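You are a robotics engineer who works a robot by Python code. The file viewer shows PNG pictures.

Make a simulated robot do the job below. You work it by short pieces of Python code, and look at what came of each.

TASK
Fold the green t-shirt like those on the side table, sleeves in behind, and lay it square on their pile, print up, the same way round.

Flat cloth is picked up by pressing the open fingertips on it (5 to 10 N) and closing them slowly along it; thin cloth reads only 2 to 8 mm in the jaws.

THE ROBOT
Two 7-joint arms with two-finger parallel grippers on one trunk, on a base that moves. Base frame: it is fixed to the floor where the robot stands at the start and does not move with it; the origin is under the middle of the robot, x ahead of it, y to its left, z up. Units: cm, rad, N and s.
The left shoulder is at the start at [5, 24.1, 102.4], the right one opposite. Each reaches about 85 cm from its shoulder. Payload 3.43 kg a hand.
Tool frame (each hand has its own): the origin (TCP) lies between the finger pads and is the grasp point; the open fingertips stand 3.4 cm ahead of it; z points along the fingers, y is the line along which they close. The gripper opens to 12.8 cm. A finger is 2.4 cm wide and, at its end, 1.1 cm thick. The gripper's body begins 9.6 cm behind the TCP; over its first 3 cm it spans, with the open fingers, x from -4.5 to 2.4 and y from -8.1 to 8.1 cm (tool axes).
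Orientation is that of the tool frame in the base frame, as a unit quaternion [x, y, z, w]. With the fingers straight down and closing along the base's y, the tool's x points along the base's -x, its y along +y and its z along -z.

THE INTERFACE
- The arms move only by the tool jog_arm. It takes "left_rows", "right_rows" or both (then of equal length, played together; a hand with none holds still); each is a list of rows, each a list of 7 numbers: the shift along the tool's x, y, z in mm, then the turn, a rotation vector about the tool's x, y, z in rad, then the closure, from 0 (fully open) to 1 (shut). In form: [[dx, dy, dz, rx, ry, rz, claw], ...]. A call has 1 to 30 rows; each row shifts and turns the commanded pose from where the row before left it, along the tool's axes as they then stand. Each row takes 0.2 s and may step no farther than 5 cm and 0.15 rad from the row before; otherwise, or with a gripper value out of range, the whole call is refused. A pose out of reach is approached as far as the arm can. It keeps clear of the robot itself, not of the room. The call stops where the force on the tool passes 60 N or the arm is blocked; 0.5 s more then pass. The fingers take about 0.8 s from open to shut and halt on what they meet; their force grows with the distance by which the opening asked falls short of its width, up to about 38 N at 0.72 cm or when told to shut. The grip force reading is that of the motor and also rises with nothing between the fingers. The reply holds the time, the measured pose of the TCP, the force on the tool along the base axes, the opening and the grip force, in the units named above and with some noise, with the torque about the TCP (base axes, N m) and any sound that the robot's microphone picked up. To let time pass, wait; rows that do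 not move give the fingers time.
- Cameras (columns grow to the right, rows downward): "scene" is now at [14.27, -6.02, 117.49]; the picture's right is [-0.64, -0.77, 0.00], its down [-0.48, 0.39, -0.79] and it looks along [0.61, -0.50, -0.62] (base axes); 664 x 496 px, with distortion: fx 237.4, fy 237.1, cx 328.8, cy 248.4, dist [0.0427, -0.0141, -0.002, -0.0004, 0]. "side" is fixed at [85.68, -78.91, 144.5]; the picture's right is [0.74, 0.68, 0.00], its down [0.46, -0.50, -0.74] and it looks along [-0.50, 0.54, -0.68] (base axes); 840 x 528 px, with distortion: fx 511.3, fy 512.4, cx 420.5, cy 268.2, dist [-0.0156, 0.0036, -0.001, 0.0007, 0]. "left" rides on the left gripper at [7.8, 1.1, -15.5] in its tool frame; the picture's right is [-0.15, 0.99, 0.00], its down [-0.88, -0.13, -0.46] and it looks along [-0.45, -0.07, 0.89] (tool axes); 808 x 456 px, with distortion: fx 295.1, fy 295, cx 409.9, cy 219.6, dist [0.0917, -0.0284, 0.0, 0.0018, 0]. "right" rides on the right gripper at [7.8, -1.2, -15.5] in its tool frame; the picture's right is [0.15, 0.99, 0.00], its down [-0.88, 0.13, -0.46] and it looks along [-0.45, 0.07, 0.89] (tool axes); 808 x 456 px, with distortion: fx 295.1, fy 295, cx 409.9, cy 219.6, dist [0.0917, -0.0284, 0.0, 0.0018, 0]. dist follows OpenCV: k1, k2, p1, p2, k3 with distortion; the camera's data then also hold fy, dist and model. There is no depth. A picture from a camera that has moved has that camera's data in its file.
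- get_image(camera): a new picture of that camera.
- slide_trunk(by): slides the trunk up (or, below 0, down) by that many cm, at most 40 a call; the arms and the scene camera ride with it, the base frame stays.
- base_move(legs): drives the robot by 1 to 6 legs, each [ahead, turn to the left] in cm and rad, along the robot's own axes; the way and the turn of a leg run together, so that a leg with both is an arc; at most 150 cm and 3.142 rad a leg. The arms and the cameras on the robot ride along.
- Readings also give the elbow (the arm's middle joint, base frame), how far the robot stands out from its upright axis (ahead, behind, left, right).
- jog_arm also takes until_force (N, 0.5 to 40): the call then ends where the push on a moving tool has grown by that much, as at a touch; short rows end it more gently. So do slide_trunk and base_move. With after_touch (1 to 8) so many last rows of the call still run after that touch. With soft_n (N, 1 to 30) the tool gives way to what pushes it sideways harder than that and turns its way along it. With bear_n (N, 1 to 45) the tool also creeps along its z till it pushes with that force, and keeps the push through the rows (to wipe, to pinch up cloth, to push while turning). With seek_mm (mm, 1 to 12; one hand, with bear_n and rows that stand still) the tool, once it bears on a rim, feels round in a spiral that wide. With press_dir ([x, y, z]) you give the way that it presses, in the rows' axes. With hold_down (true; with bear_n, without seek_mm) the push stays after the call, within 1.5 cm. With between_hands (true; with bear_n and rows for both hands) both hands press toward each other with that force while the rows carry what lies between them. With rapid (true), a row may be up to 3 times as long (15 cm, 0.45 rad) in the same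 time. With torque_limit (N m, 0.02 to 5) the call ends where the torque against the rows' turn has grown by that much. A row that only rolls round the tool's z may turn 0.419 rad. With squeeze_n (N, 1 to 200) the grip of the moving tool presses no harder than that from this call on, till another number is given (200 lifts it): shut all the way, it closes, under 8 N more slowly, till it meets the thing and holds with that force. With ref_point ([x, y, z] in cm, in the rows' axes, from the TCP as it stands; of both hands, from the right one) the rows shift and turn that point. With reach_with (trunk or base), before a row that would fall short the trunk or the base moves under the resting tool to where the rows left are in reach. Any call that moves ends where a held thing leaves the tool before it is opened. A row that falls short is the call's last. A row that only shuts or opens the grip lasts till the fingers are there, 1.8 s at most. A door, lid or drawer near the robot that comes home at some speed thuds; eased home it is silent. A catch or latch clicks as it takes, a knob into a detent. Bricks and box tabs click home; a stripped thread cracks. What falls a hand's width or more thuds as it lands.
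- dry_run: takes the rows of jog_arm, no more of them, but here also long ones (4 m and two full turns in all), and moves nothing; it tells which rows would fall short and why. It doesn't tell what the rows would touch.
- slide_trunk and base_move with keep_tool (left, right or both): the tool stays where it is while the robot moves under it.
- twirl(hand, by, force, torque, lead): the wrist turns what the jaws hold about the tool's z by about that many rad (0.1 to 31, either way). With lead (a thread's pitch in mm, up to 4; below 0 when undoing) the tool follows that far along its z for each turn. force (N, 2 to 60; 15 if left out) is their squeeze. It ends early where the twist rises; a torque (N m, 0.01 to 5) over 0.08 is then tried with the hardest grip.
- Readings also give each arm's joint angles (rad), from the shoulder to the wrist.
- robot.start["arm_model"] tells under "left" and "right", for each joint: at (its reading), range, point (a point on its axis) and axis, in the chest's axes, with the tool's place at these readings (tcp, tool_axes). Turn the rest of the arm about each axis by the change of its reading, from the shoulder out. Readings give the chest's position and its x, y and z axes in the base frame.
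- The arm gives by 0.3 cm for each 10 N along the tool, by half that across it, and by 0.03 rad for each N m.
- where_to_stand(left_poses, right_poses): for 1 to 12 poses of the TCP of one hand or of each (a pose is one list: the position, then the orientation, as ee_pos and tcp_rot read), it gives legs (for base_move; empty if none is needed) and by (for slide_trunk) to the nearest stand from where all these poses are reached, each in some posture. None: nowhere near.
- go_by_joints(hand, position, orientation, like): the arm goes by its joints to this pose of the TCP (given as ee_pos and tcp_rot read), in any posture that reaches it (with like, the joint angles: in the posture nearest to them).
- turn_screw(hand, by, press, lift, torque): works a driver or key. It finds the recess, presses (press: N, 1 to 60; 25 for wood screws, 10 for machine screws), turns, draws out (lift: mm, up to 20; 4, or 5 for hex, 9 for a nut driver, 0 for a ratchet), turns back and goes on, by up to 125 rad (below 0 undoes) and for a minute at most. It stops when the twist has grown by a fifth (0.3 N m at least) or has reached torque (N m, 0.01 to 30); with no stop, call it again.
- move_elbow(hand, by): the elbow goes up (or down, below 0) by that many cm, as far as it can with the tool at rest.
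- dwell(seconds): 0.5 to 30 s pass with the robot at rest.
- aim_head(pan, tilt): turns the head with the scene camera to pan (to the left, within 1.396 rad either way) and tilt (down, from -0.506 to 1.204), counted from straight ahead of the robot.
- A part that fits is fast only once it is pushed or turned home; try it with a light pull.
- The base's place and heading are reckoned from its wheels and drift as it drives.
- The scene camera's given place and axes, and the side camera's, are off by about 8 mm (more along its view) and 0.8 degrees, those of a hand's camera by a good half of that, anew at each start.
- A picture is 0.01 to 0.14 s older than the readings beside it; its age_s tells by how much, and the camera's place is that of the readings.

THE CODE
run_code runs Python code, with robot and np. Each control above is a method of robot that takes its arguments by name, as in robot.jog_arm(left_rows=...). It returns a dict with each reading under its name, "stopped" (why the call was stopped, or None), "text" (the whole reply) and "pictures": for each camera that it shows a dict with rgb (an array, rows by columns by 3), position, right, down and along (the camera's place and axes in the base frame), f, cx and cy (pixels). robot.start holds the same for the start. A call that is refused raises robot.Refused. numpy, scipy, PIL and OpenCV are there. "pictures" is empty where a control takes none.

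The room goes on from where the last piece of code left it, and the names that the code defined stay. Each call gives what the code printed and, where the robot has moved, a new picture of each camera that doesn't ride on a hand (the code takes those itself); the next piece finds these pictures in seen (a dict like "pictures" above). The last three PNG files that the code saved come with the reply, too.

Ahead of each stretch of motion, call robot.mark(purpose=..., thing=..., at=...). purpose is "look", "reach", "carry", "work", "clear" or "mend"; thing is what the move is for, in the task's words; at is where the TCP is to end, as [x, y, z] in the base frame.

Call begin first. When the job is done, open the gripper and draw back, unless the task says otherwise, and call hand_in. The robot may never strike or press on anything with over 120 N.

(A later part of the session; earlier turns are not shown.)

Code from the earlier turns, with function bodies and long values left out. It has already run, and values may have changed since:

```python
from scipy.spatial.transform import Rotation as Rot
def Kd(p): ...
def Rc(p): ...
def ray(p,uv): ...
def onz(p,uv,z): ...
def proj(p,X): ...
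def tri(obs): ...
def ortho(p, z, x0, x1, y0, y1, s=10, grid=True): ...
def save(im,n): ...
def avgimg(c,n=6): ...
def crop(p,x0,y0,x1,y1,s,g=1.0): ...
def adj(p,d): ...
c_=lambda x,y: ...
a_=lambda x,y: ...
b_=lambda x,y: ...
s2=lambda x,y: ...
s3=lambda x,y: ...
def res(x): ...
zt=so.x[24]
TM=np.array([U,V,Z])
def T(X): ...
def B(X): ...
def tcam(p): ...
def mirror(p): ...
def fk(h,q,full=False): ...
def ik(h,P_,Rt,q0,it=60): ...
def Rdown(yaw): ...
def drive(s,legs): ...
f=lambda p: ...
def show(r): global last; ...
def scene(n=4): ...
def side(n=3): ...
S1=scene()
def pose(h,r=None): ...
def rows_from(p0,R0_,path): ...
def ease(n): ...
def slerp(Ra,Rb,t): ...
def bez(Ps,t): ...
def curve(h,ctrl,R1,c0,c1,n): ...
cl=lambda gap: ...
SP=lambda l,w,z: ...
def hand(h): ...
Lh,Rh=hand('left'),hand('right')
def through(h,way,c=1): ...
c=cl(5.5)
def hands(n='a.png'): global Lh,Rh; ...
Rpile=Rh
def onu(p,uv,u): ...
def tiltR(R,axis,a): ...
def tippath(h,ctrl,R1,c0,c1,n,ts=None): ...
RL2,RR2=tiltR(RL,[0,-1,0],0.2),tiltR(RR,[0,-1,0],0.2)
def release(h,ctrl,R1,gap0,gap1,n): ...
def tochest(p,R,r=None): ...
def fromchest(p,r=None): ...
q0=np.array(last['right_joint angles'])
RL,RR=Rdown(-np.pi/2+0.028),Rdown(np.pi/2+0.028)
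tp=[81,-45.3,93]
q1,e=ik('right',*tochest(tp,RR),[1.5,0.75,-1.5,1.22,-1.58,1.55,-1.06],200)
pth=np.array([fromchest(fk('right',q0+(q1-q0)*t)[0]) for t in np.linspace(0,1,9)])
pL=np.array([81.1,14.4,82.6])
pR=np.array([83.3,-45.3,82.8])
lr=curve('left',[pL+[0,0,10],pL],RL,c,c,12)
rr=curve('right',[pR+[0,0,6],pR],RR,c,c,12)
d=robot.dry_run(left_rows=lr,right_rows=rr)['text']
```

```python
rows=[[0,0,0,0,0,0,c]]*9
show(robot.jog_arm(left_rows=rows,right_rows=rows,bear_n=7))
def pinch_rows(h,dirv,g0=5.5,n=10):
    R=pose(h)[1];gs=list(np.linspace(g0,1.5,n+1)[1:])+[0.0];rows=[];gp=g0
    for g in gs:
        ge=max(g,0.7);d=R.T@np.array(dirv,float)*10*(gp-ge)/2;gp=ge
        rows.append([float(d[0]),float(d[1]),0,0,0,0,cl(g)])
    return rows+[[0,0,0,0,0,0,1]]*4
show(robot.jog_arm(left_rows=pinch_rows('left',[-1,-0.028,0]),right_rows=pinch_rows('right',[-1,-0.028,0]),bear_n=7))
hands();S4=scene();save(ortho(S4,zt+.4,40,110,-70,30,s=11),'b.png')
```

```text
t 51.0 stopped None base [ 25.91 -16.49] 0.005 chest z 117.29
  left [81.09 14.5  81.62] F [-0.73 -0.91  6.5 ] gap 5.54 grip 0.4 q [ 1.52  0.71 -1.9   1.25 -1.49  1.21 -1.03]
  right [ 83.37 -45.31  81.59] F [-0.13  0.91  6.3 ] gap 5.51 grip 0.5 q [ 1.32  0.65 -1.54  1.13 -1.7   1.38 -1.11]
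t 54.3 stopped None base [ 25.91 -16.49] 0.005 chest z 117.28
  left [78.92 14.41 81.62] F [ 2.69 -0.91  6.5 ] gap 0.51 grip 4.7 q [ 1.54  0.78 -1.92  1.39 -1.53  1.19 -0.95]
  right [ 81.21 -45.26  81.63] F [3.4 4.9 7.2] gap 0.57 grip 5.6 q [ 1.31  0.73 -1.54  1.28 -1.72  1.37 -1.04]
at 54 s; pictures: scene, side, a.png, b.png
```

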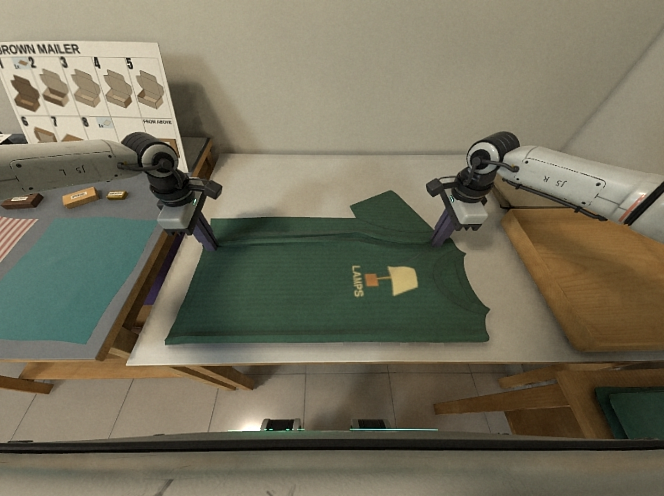

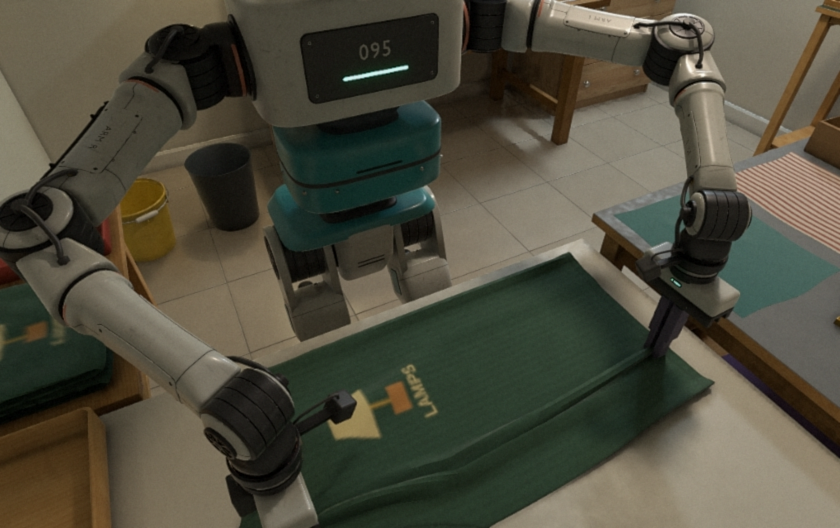

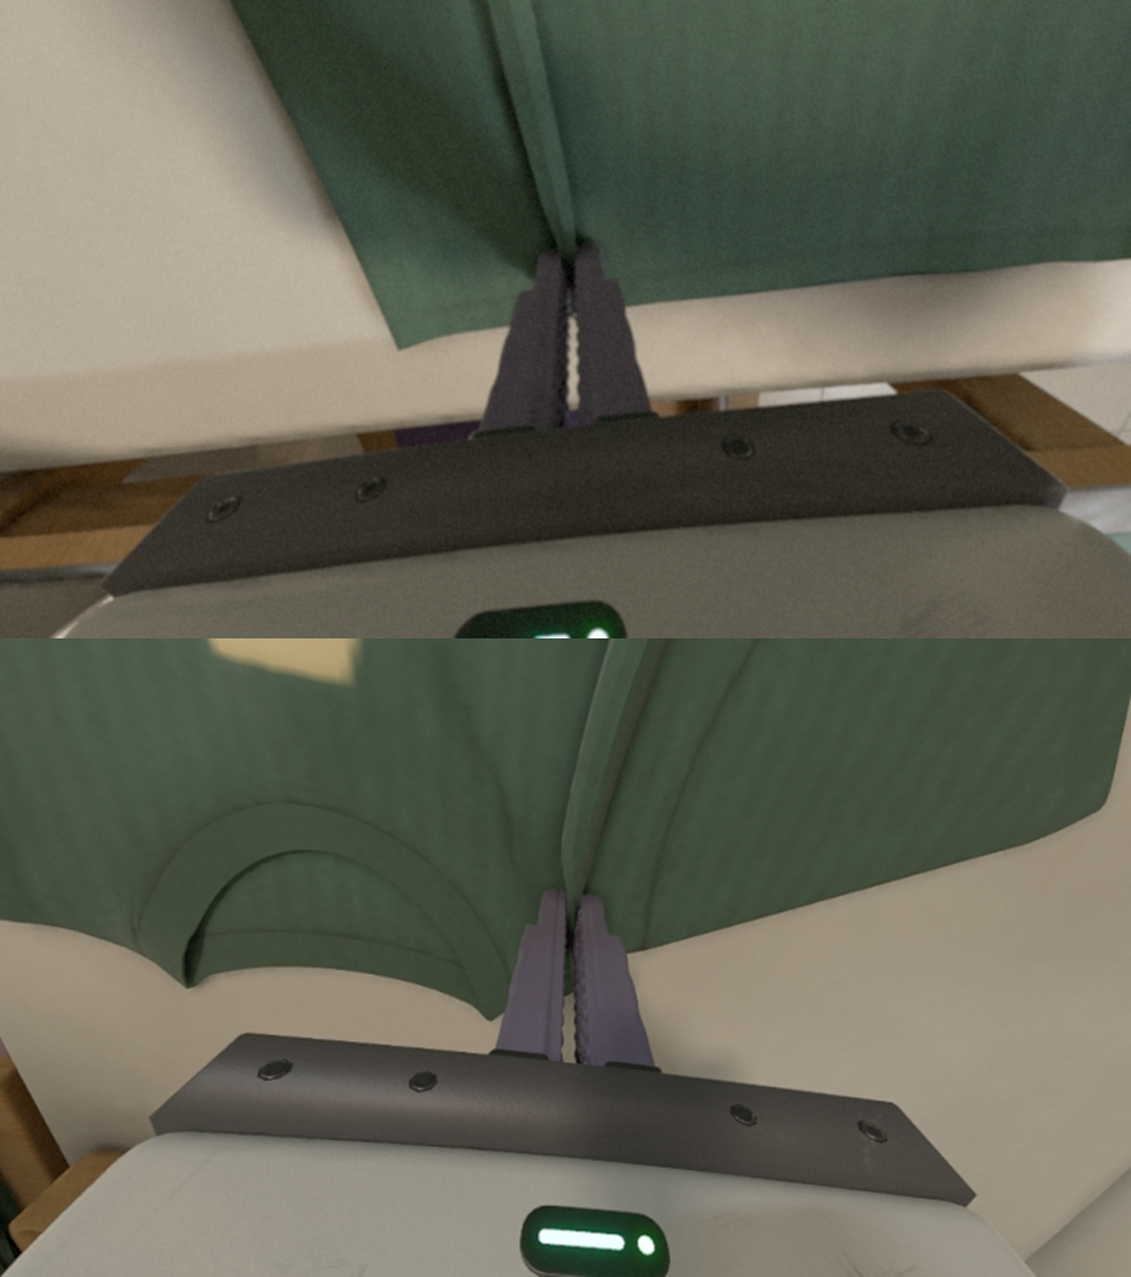

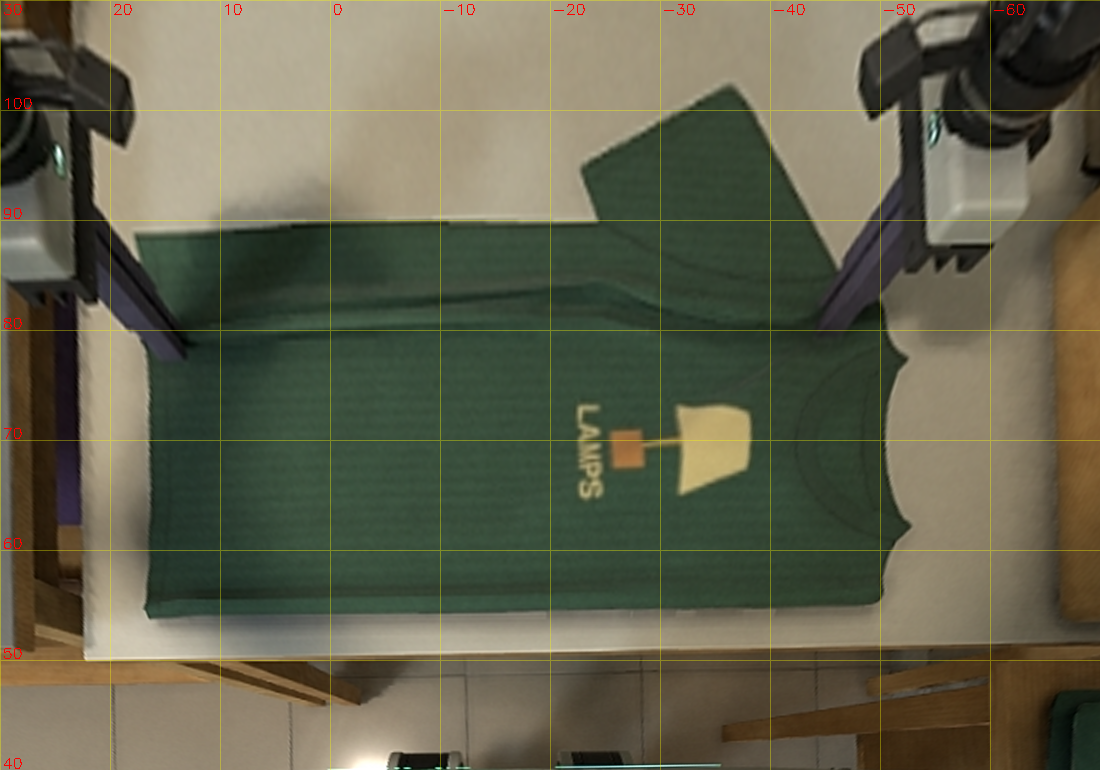

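```python
def arcrows(h,hu,Rr,v1,R1,a1,n):
    p0,R0_=pose(h);t0=p0+3.4*R0_[:,2];r0=t0[0]-hu;path=[]
    for t in ease(n):
        a=a1*t;k=min(1,t*3);rr_=r0+(Rr-r0)*k
        path.append((np.array([hu+rr_*np.cos(a),t0[1]+(v1-t0[1])*k,t0[2]+0.3*k+rr_*np.sin(a)+3.4]),slerp(R0_,R1,t),1))
    return rows_from(p0,R0_,path)
lr=arcrows('left',54.3,24.3,15.0,RL,1.40,24);rr=arcrows('right',55.7,25.2,-45.9,RR,1.40,24)
d=robot.dry_run(left_rows=lr,right_rows=rr)['text'];print(d)
if d.startswith('every'):
    robot.mark(purpose='work',thing='green t-shirt, fold far side under',at=B([58.5,15,106]).tolist())
    show(robot.jog_arm(left_rows=lr,right_rows=rr));hands()
    D5=side();save(crop(D5,140,150,740,528,2.5,1.7),'b.png')
```

```text
every row is in reach
t 59.5 stopped None base [ 25.91 -16.49] 0.005 chest z 117.3
  left [ 58.47  14.78 105.62] F [ 2.39 -1.24 -1.2 ] gap 0.35 grip 38.0 q [ 2.07  1.3  -1.67  2.22 -1.23  1.8  -0.6 ]
  right [ 59.88 -45.85 106.39] F [ 1.74  3.64 -1.4 ] gap 0.41 grip 38.4 q [ 1.73  1.23 -1.28  2.18 -1.25  1.9  -0.57]
at 61 s; pictures: scene, side, a.png, b.png
```

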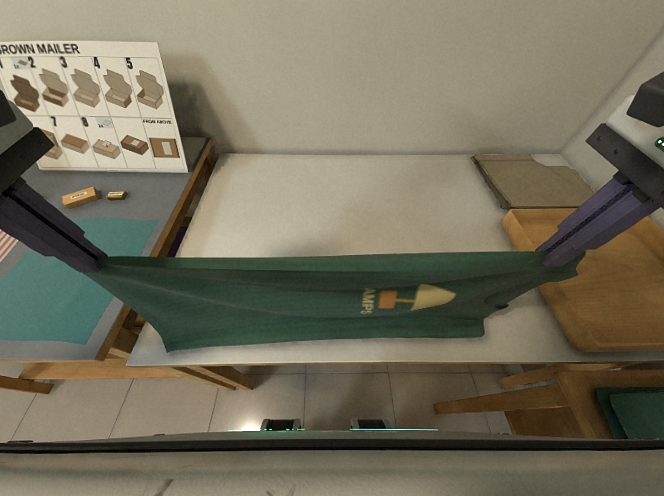

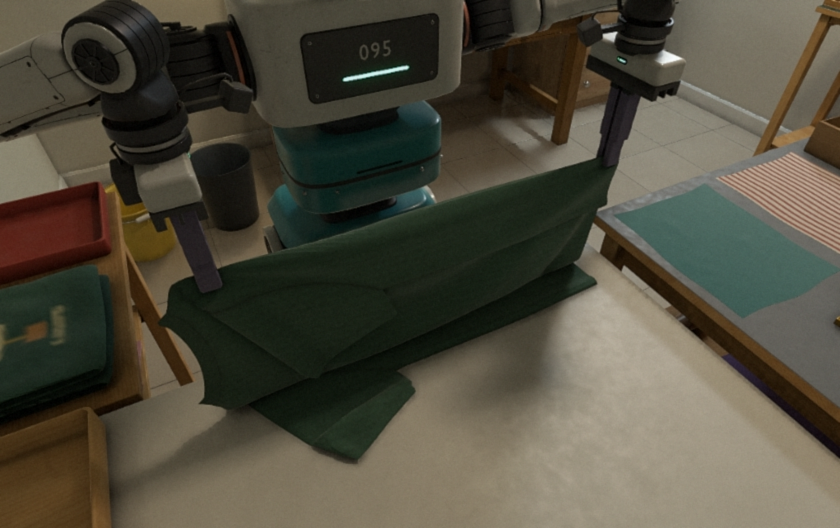

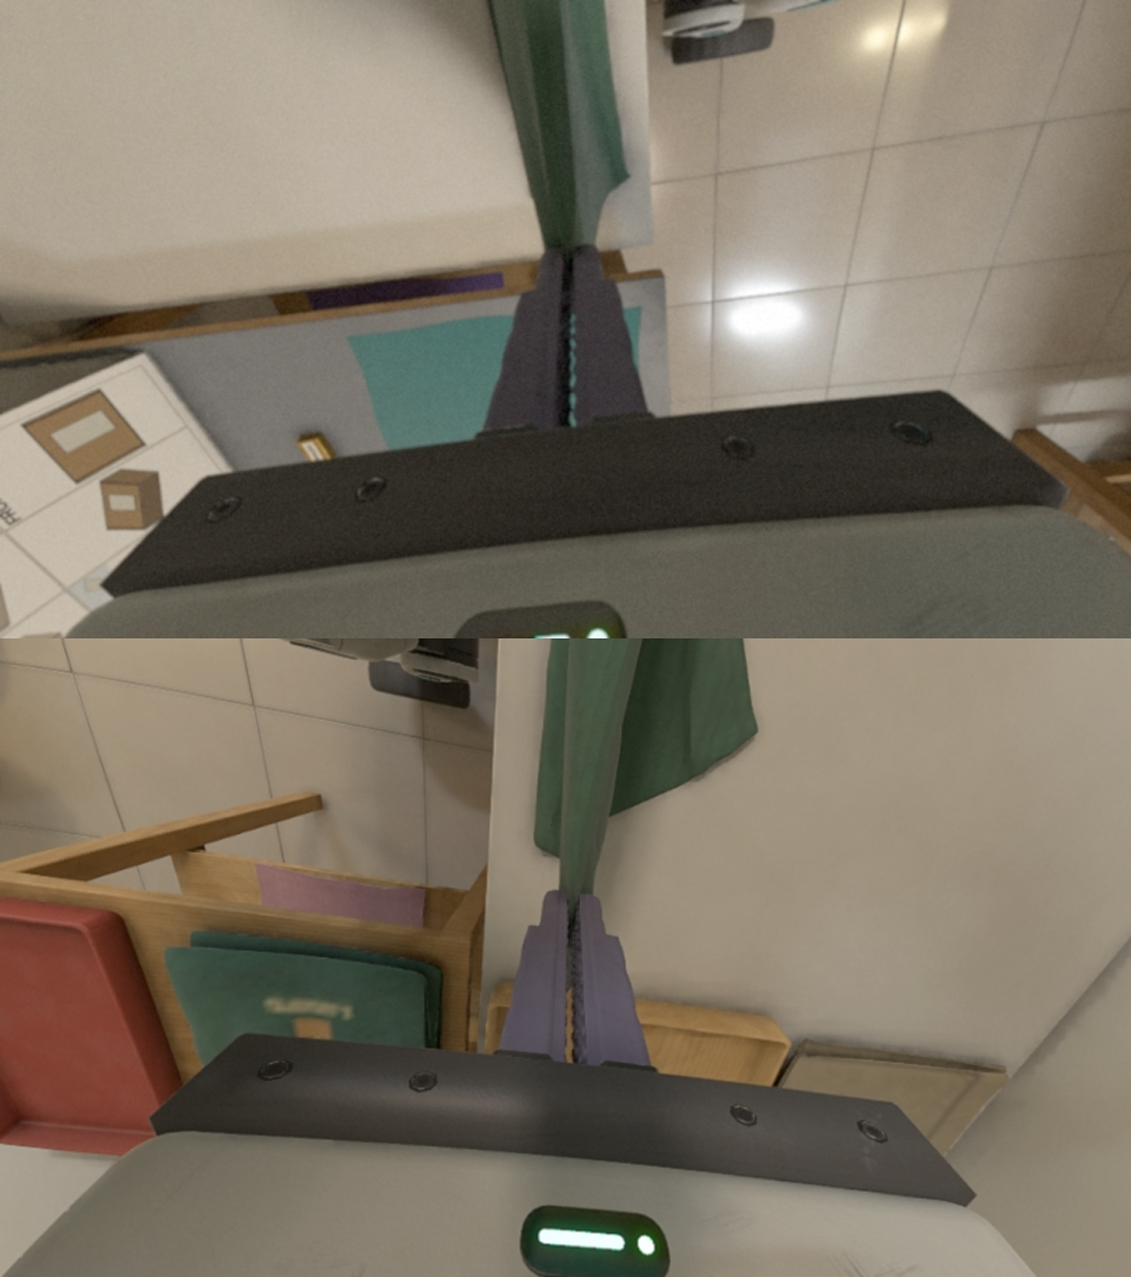

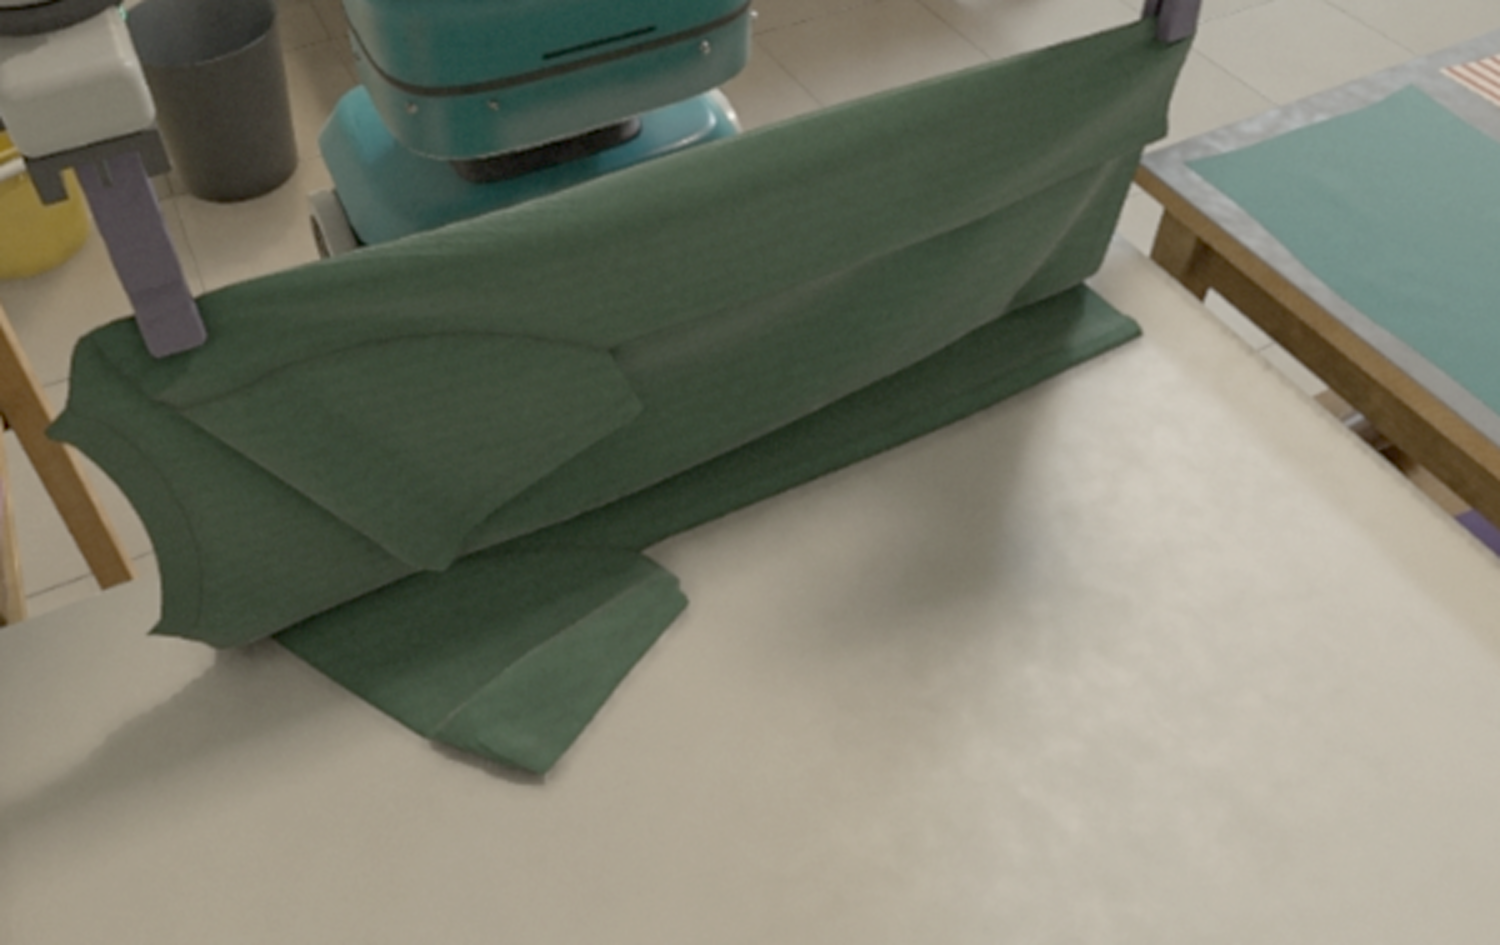

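```python
# register the fixed side camera to the robot's present reckoned frame using the table corner/edge and finger tips
S5=scene()
d5=lambda x,y:(140+x/2.5-.3,150+y/2.5-.3)
print('table corner S',onz(S5,[(127,365)],78.1),' D',onz(D5,[s2(1166,478)],78.1))
print('edge S',onz(S5,[(330,364),(520,363)],78.1),' D',onz(D5,[s2(200,832)],78.1))
def shiftcam(p,d,a=0,about=(0,0,0)):
    q=dict(p);R=Rot.from_rotvec([0,0,a]).as_matrix();ab=np.array(about,float)
    q['position']=R@(p['position']-ab)+ab+d
    for k in ('right','down','along'): q[k]=R@p[k]
    return q
Dw=shiftcam(D5,np.array([0.3,1.1,0]),0.008,(70,-15,0))
print('flap',onz(Dw,[d5(1141,333),d5(641,551),d5(689,602),d5(546,772),d5(275,635),d5(1086,284)],78.4))
print('near fold S',onz(S5,[(167,351),(250,344),(330,340),(420,338),(484,335)],79))
print('sleeve tip',[onu(Dw,[d5(440,570)],u) for u in (59,61,63)])
print(proj(Dw,[pose('left')[0]-[0,0,3.4],pose('right')[0]-[0,0,3.4]]),d5(1175,38),d5(180,350))
save(np.vstack([ortho(S5,79,45,90,-70,30,s=11),ortho(Dw,78.4,45,90,-70,30,s=11)]),'a.png')
```

```text
table corner S [[50.13 22.26 78.1 ]]  D [[50.63 21.4  78.1 ]]
edge S [[ 50.38 -17.06  78.1 ]
 [ 51.24 -54.62  78.1 ]]  D [[ 51.17 -68.27  78.1 ]]
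flap [[ 62.14  16.01  78.4 ]
 [ 63.69 -24.96  78.4 ]
 [ 68.38 -23.87  78.4 ]
 [ 74.73 -35.53  78.4 ]
 [ 59.69 -46.94  78.4 ]
 [ 56.05  15.79  78.4 ]]
near fold S [[ 52.48  15.17  79.  ]
 [ 53.81  -0.78  79.  ]
 [ 54.71 -17.03  79.  ]
 [ 55.39 -35.68  79.  ]
 [ 56.26 -49.05  79.  ]]
sleeve tip [array([[ 59.  , -36.66,  77.68]]), array([[ 61.  , -36.89,  80.37]]), array([[ 63.  , -37.11,  83.07]])]
[[609.3  161.55]
 [210.53 283.65]] (609.7, 164.89999999999998) (211.7, 289.7)
at 61 s; pictures: a.png
```

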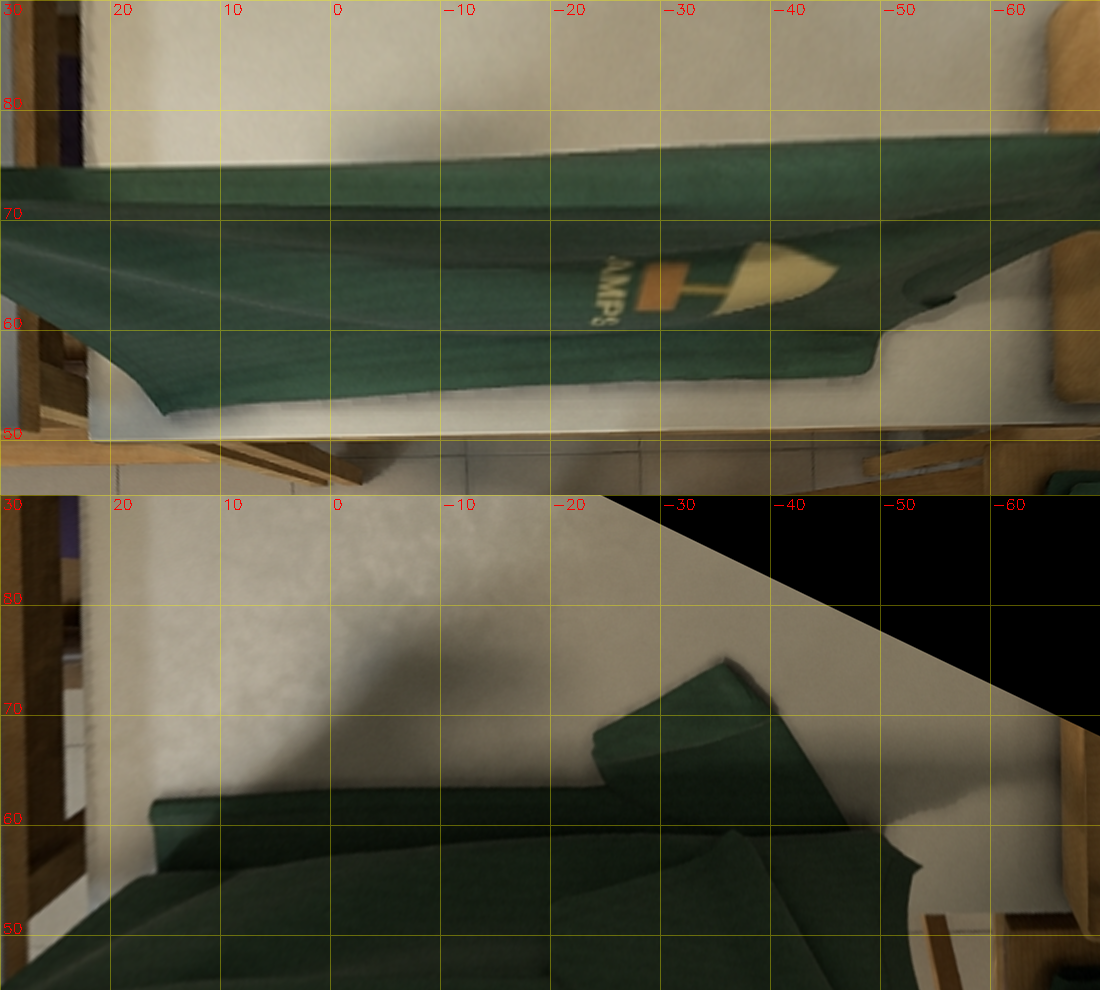

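```python
RL2,RR2=tiltR(RL,[0,1,0],0.2),tiltR(RR,[0,1,0],0.2)
lr=tippath('left',[[61,14.9,98.5],[67,14.9,87],[78.3,15.0,79.8]],RL2,1,1,26)
rr=tippath('right',[[62.6,-45.9,99],[69,-45.9,87.3],[80.7,-45.8,79.9]],RR2,1,1,26)
d=robot.dry_run(left_rows=lr,right_rows=rr)['text'];print(d)
if d.startswith('every'):
    robot.mark(purpose='work',thing='green t-shirt, fold far side under',at=B([79,15,83.1]).tolist())
    show(robot.jog_arm(left_rows=lr,right_rows=rr));hands()
    S4=scene();save(ortho(S4,zt+.8,40,110,-70,30,s=11),'b.png')
    D5=side();save(crop(D5,140,200,740,528,2.5,1.7),'c.png')
```

```text
every row is in reach
t 66.5 stopped None base [ 25.91 -16.49] 0.005 chest z 117.28
  left [78.98 15.05 83.11] F [ 0.56 -0.64  0.5 ] gap 0.35 grip 37.6 q [ 1.52  0.65 -1.88  1.1  -1.37  1.44 -1.13]
  right [ 81.43 -45.89  83.24] F [-0.02  3.2   1.1 ] gap 0.41 grip 37.8 q [ 1.36  0.57 -1.54  0.95 -1.59  1.59 -1.22]
at 67 s; pictures: scene, side, a.png, b.png, c.png
```

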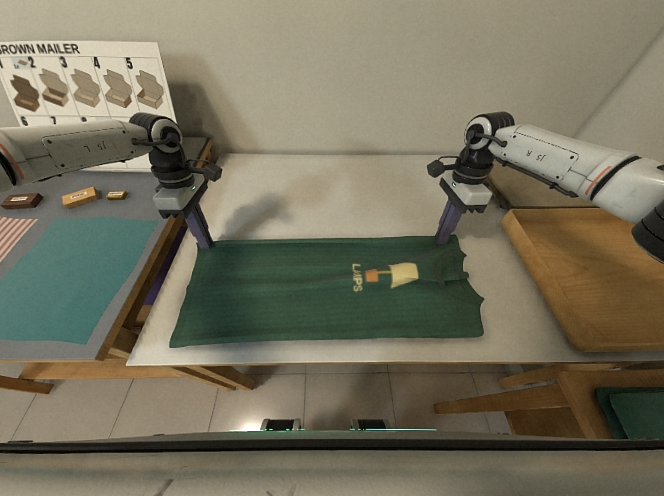

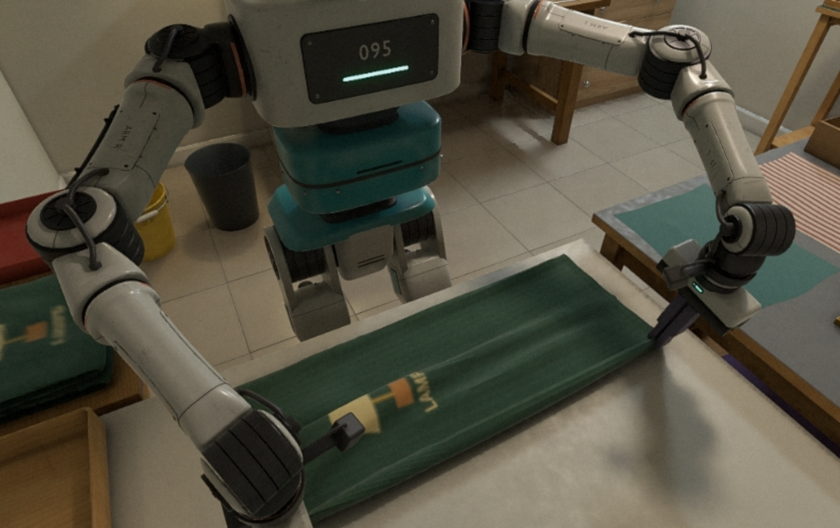

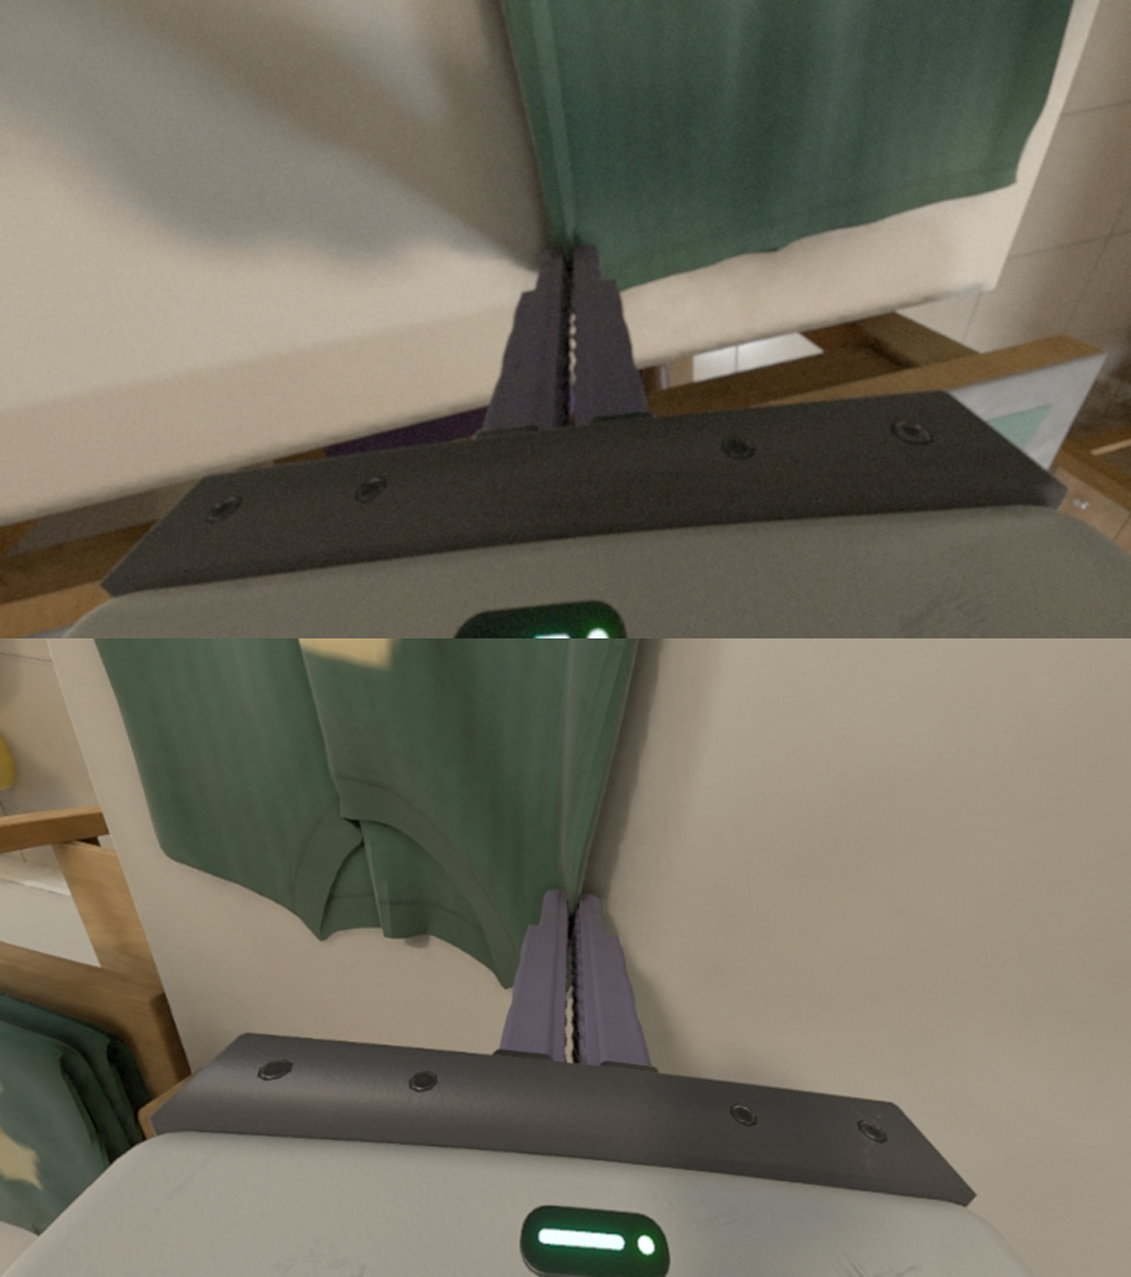

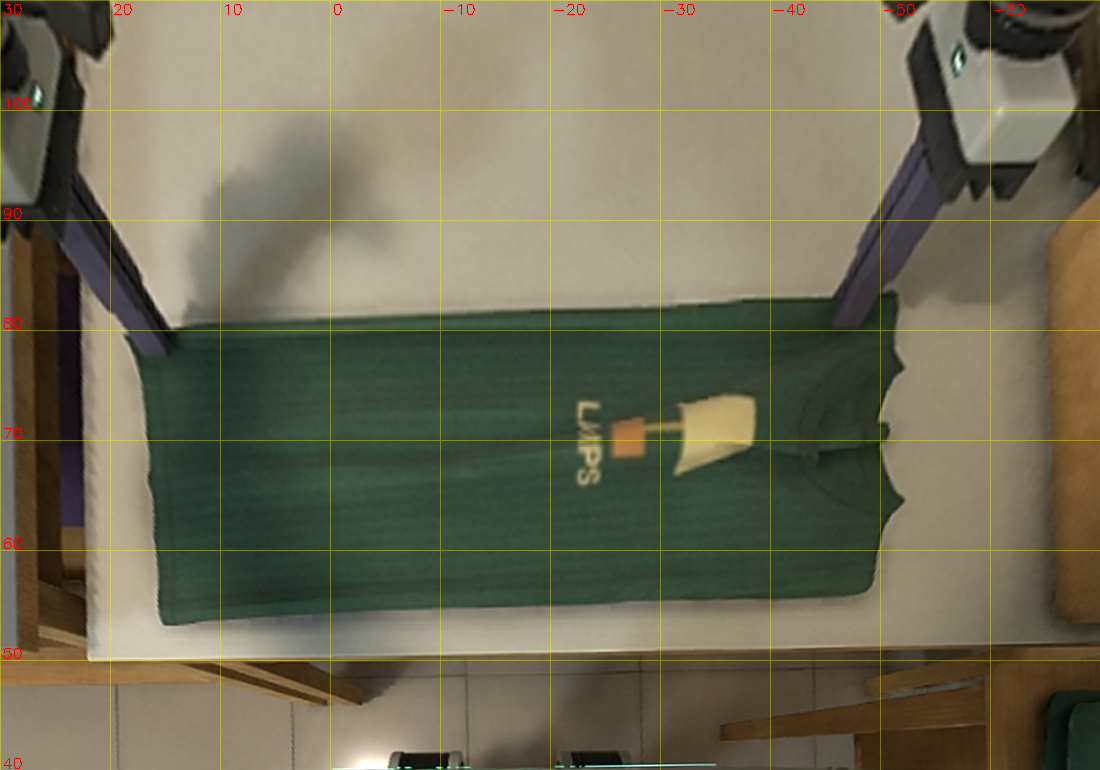

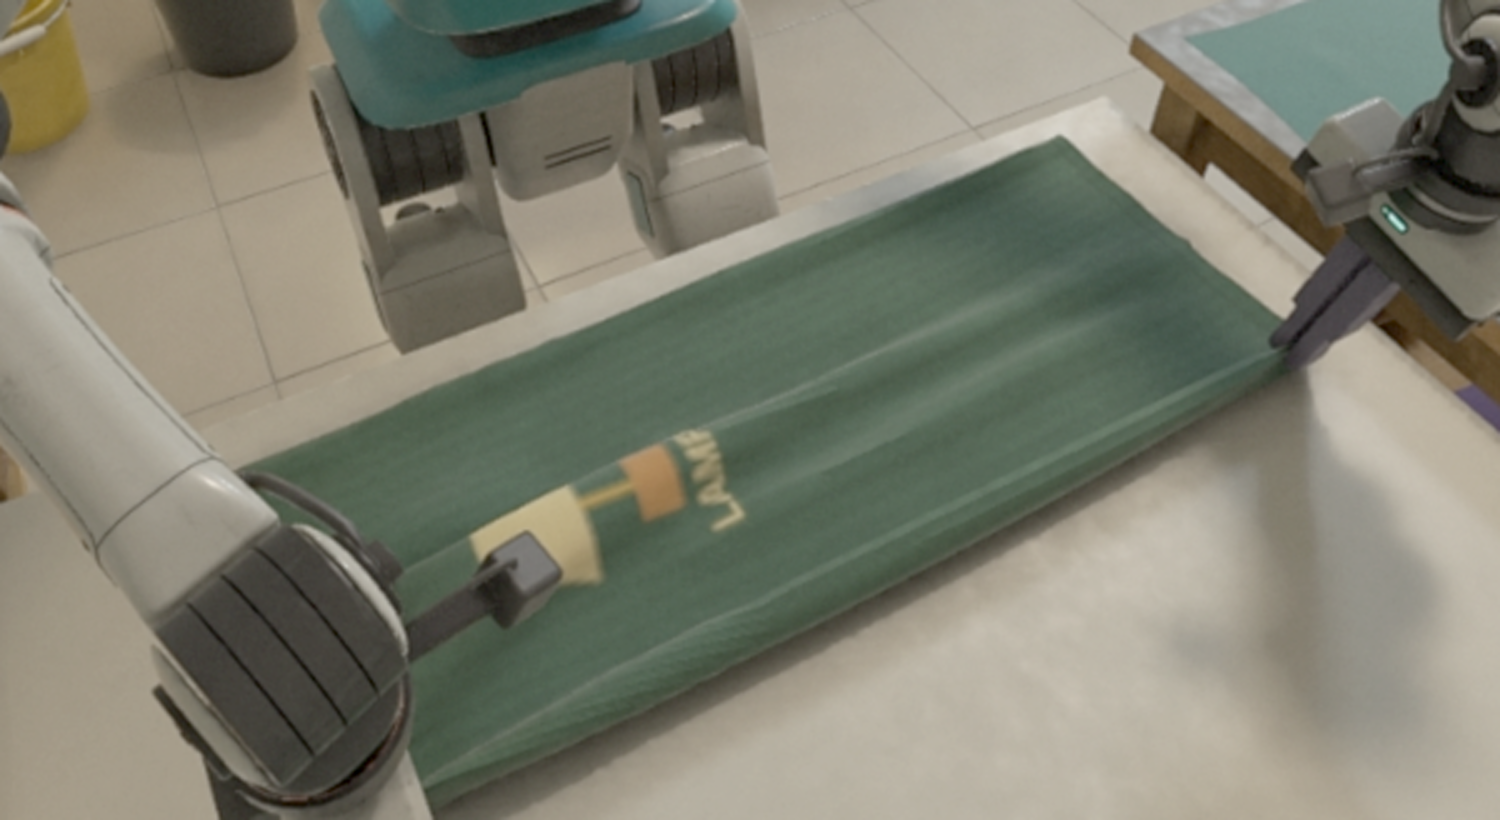

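```python
print(Rpile['position'])
print(tri([(Rpile,np.array([100/1.4,(997-638)/1.4])),(Dw,np.array(b_(220,550)))]))
ims=[ortho(Rpile,81,5,60,-110,-55,s=11),ortho(Dw,81,5,60,-110,-55,s=11),ortho(S1,81,5,60,-110,-55,s=11)]
save((((np.hstack(ims)/255)**(1/1.4))*255).astype(np.uint8),'a.png')
```

```text
[ 81.2  -39.21 122.05]
(array([ 32.79, -75.32,  80.97]), [array([ 0., -0.]), array([ 0., -0.])])
at 67 s; pictures: a.png
```

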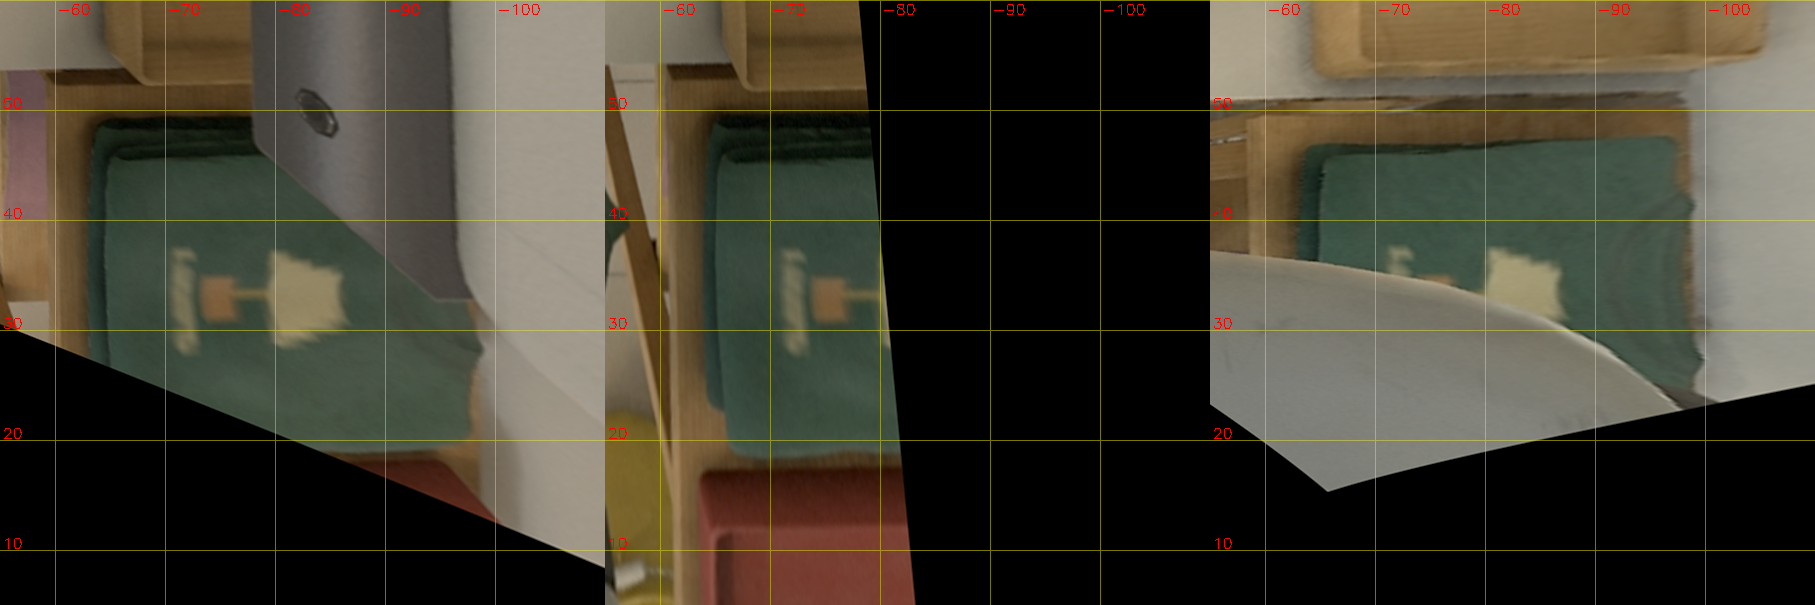

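```python
RL2,RR2=tiltR(RL,[0,1,0],0.2),tiltR(RR,[0,1,0],0.12)
lr=tippath('left',[[79.2,15.0,79.7]],RL2,1,1,6)
rr=tippath('right',[[83.6,-45.7,79.8]],RR2,1,1,6)
d=robot.dry_run(left_rows=lr,right_rows=rr)['text'];print(d)
if d.startswith('every'):
    robot.mark(purpose='work',thing='green t-shirt, fold far side under',at=B([84,-45.7,83.1]).tolist())
    show(robot.jog_arm(left_rows=lr,right_rows=rr));hands()
    S4=scene();save(ortho(S4,zt+.8,40,110,-70,30,s=11),'b.png')
```

```text
every row is in reach
t 68.2 stopped None base [ 25.91 -16.49] 0.005 chest z 117.28
  left [79.85 15.05 83.08] F [ 0.56 -0.64  0.1 ] gap 0.35 grip 37.6 q [ 1.51  0.61 -1.87  1.03 -1.36  1.45 -1.16]
  right [ 83.99 -45.69  83.2 ] F [0.07 4.94 0.  ] gap 0.41 grip 37.5 q [ 1.36  0.54 -1.53  0.9  -1.62  1.52 -1.24]
at 69 s; pictures: scene, side, a.png, b.png
```

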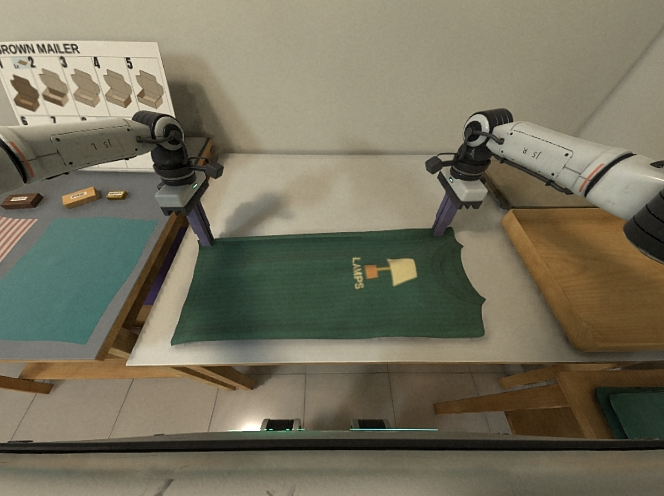

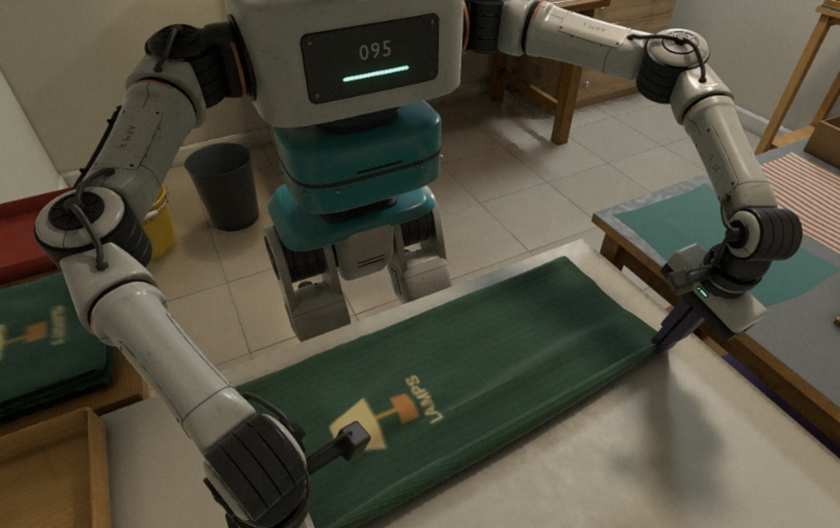

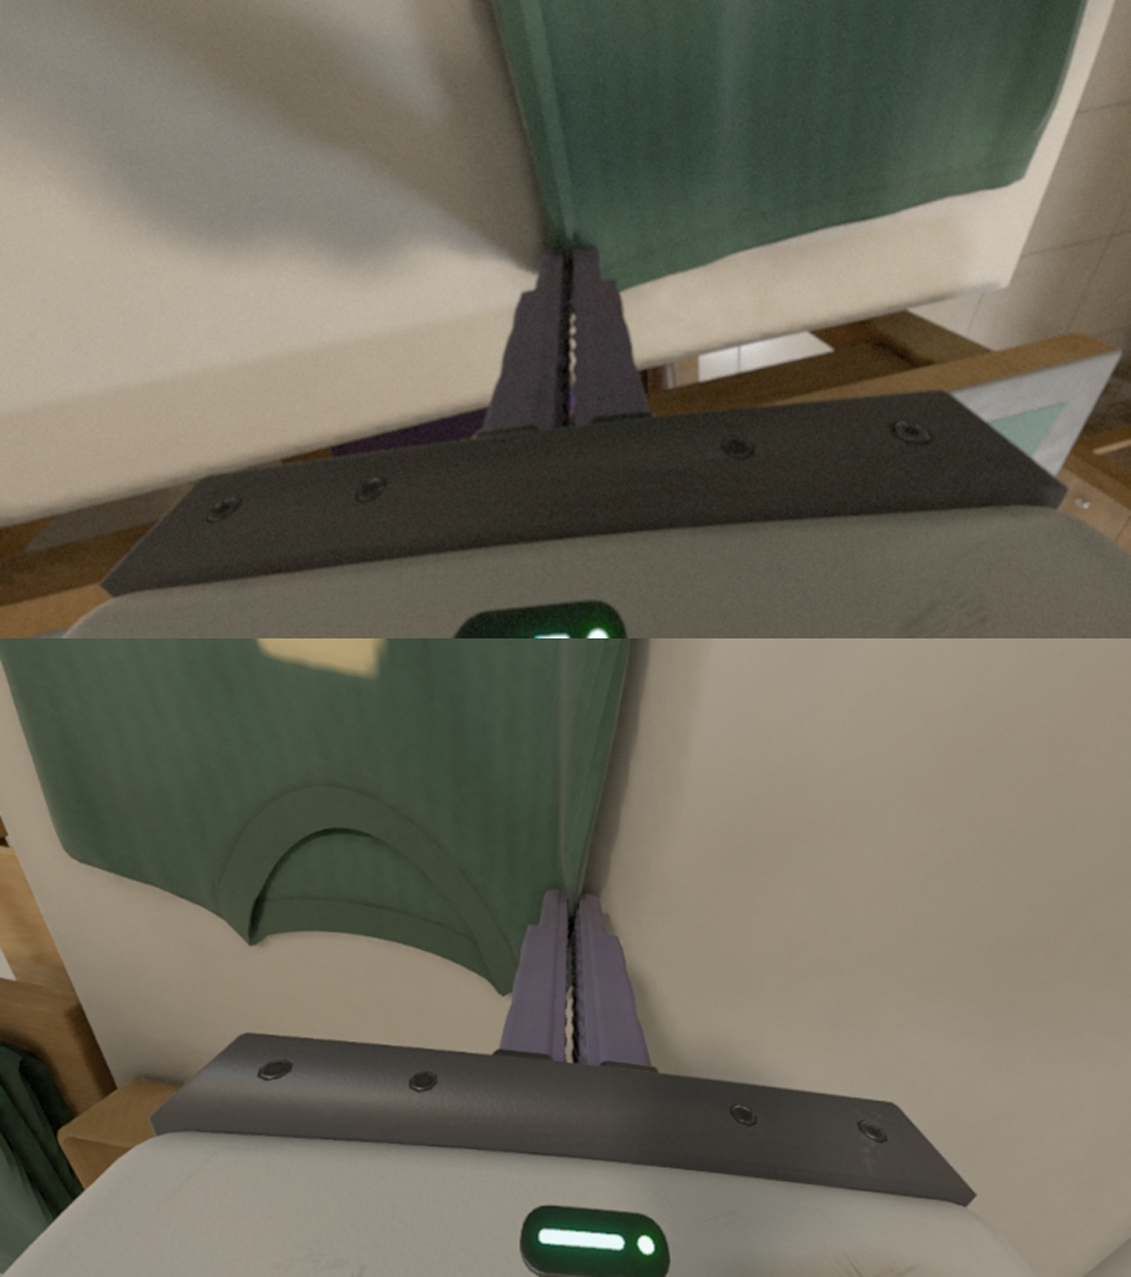

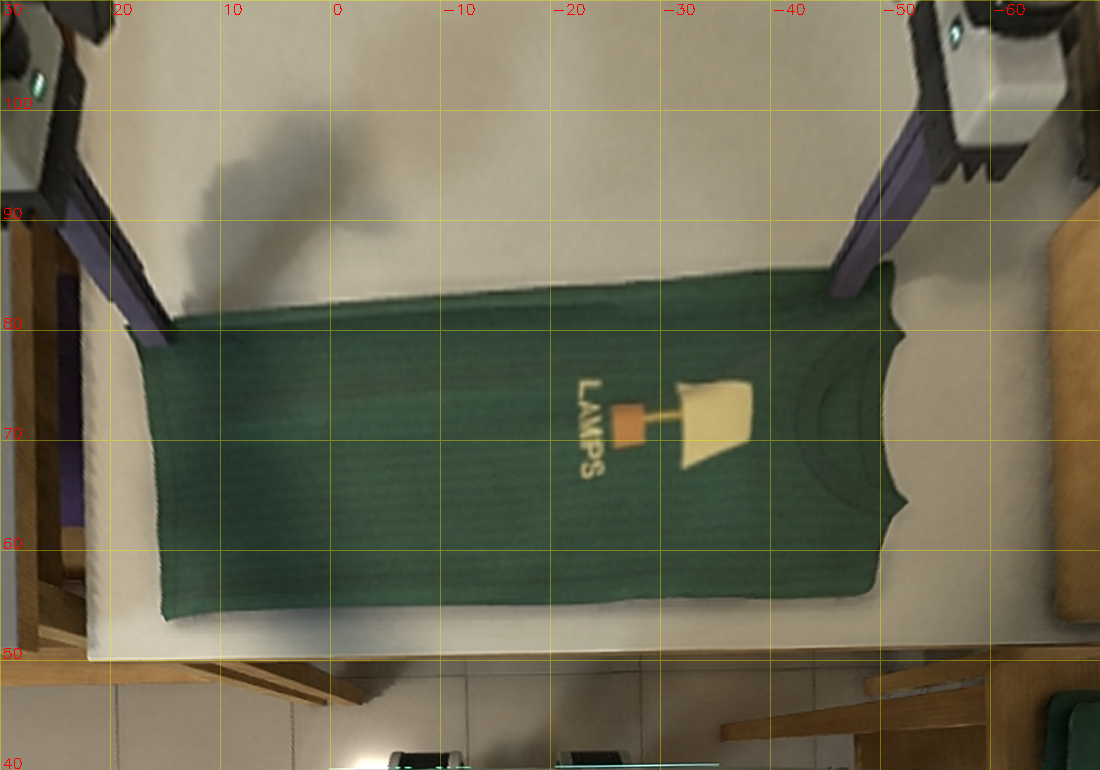

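```python
RW=Rdown(0.06)
def relgo(h,out,goal,R1,g0,g1,n1,n2):
    p0,R0_=pose(h);t0=p0+3.4*R0_[:,2];path=[(p0,R0_,cl(g0))]
    a=t0+np.array(out,float)
    for t in np.linspace(0,1,n1+1)[1:]:
        path.append((bez([t0,t0+[out[0],out[1],out[2]*0.35],a],t)-3.4*R0_[:,2],R0_,cl(g0)))
    goal=np.array(goal,float)
    for s in np.linspace(0,1,n2+1)[1:]:
        t=0.5*s+0.5*s*s*(3-2*s);R=slerp(R0_,R1,t)
        path.append((bez([a,a+[0,0,6],goal+[0,0,6],goal],t)-3.4*R[:,2],R,cl(g0+(g1-g0)*t)))
    return rows_from(p0,R0_,path)
gL=[80.6,-16.6,85];gR=[58.4,-17.9,85]
lr=relgo('left',[1.6,0,5],gL,RW,2.6,7,4,16);rr=relgo('right',[1.2,0,5],gR,RW,2.6,7,4,16)
print(np.abs(np.array(lr)).max(0),np.abs(np.array(rr)).max(0))
print(robot.dry_run(left_rows=lr,right_rows=rr)['text'])
# and the later pinch and lift
def thr2(h,way): return through(h,[(p,RW) for p in way])
print(robot.dry_run(left_rows=thr2('left',[(80,15,92),(80.6,-16.6,90),(80.6,-16.6,82),(79,-18,100),(77.5,-19,116)]),right_rows=thr2('right',[(80,-45,92),(58.4,-17.9,90),(58.4,-17.9,82),(56.8,-19.3,100),(55.3,-20.3,116)]))['text'])
```

```text
[27.91 28.25 15.21  0.01  0.01  0.12  0.8 ] [14.53 44.43 15.29  0.01  0.01  0.12  0.8 ]
every row is in reach
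every row is in reach
at 69 s; pictures: scene, side
```

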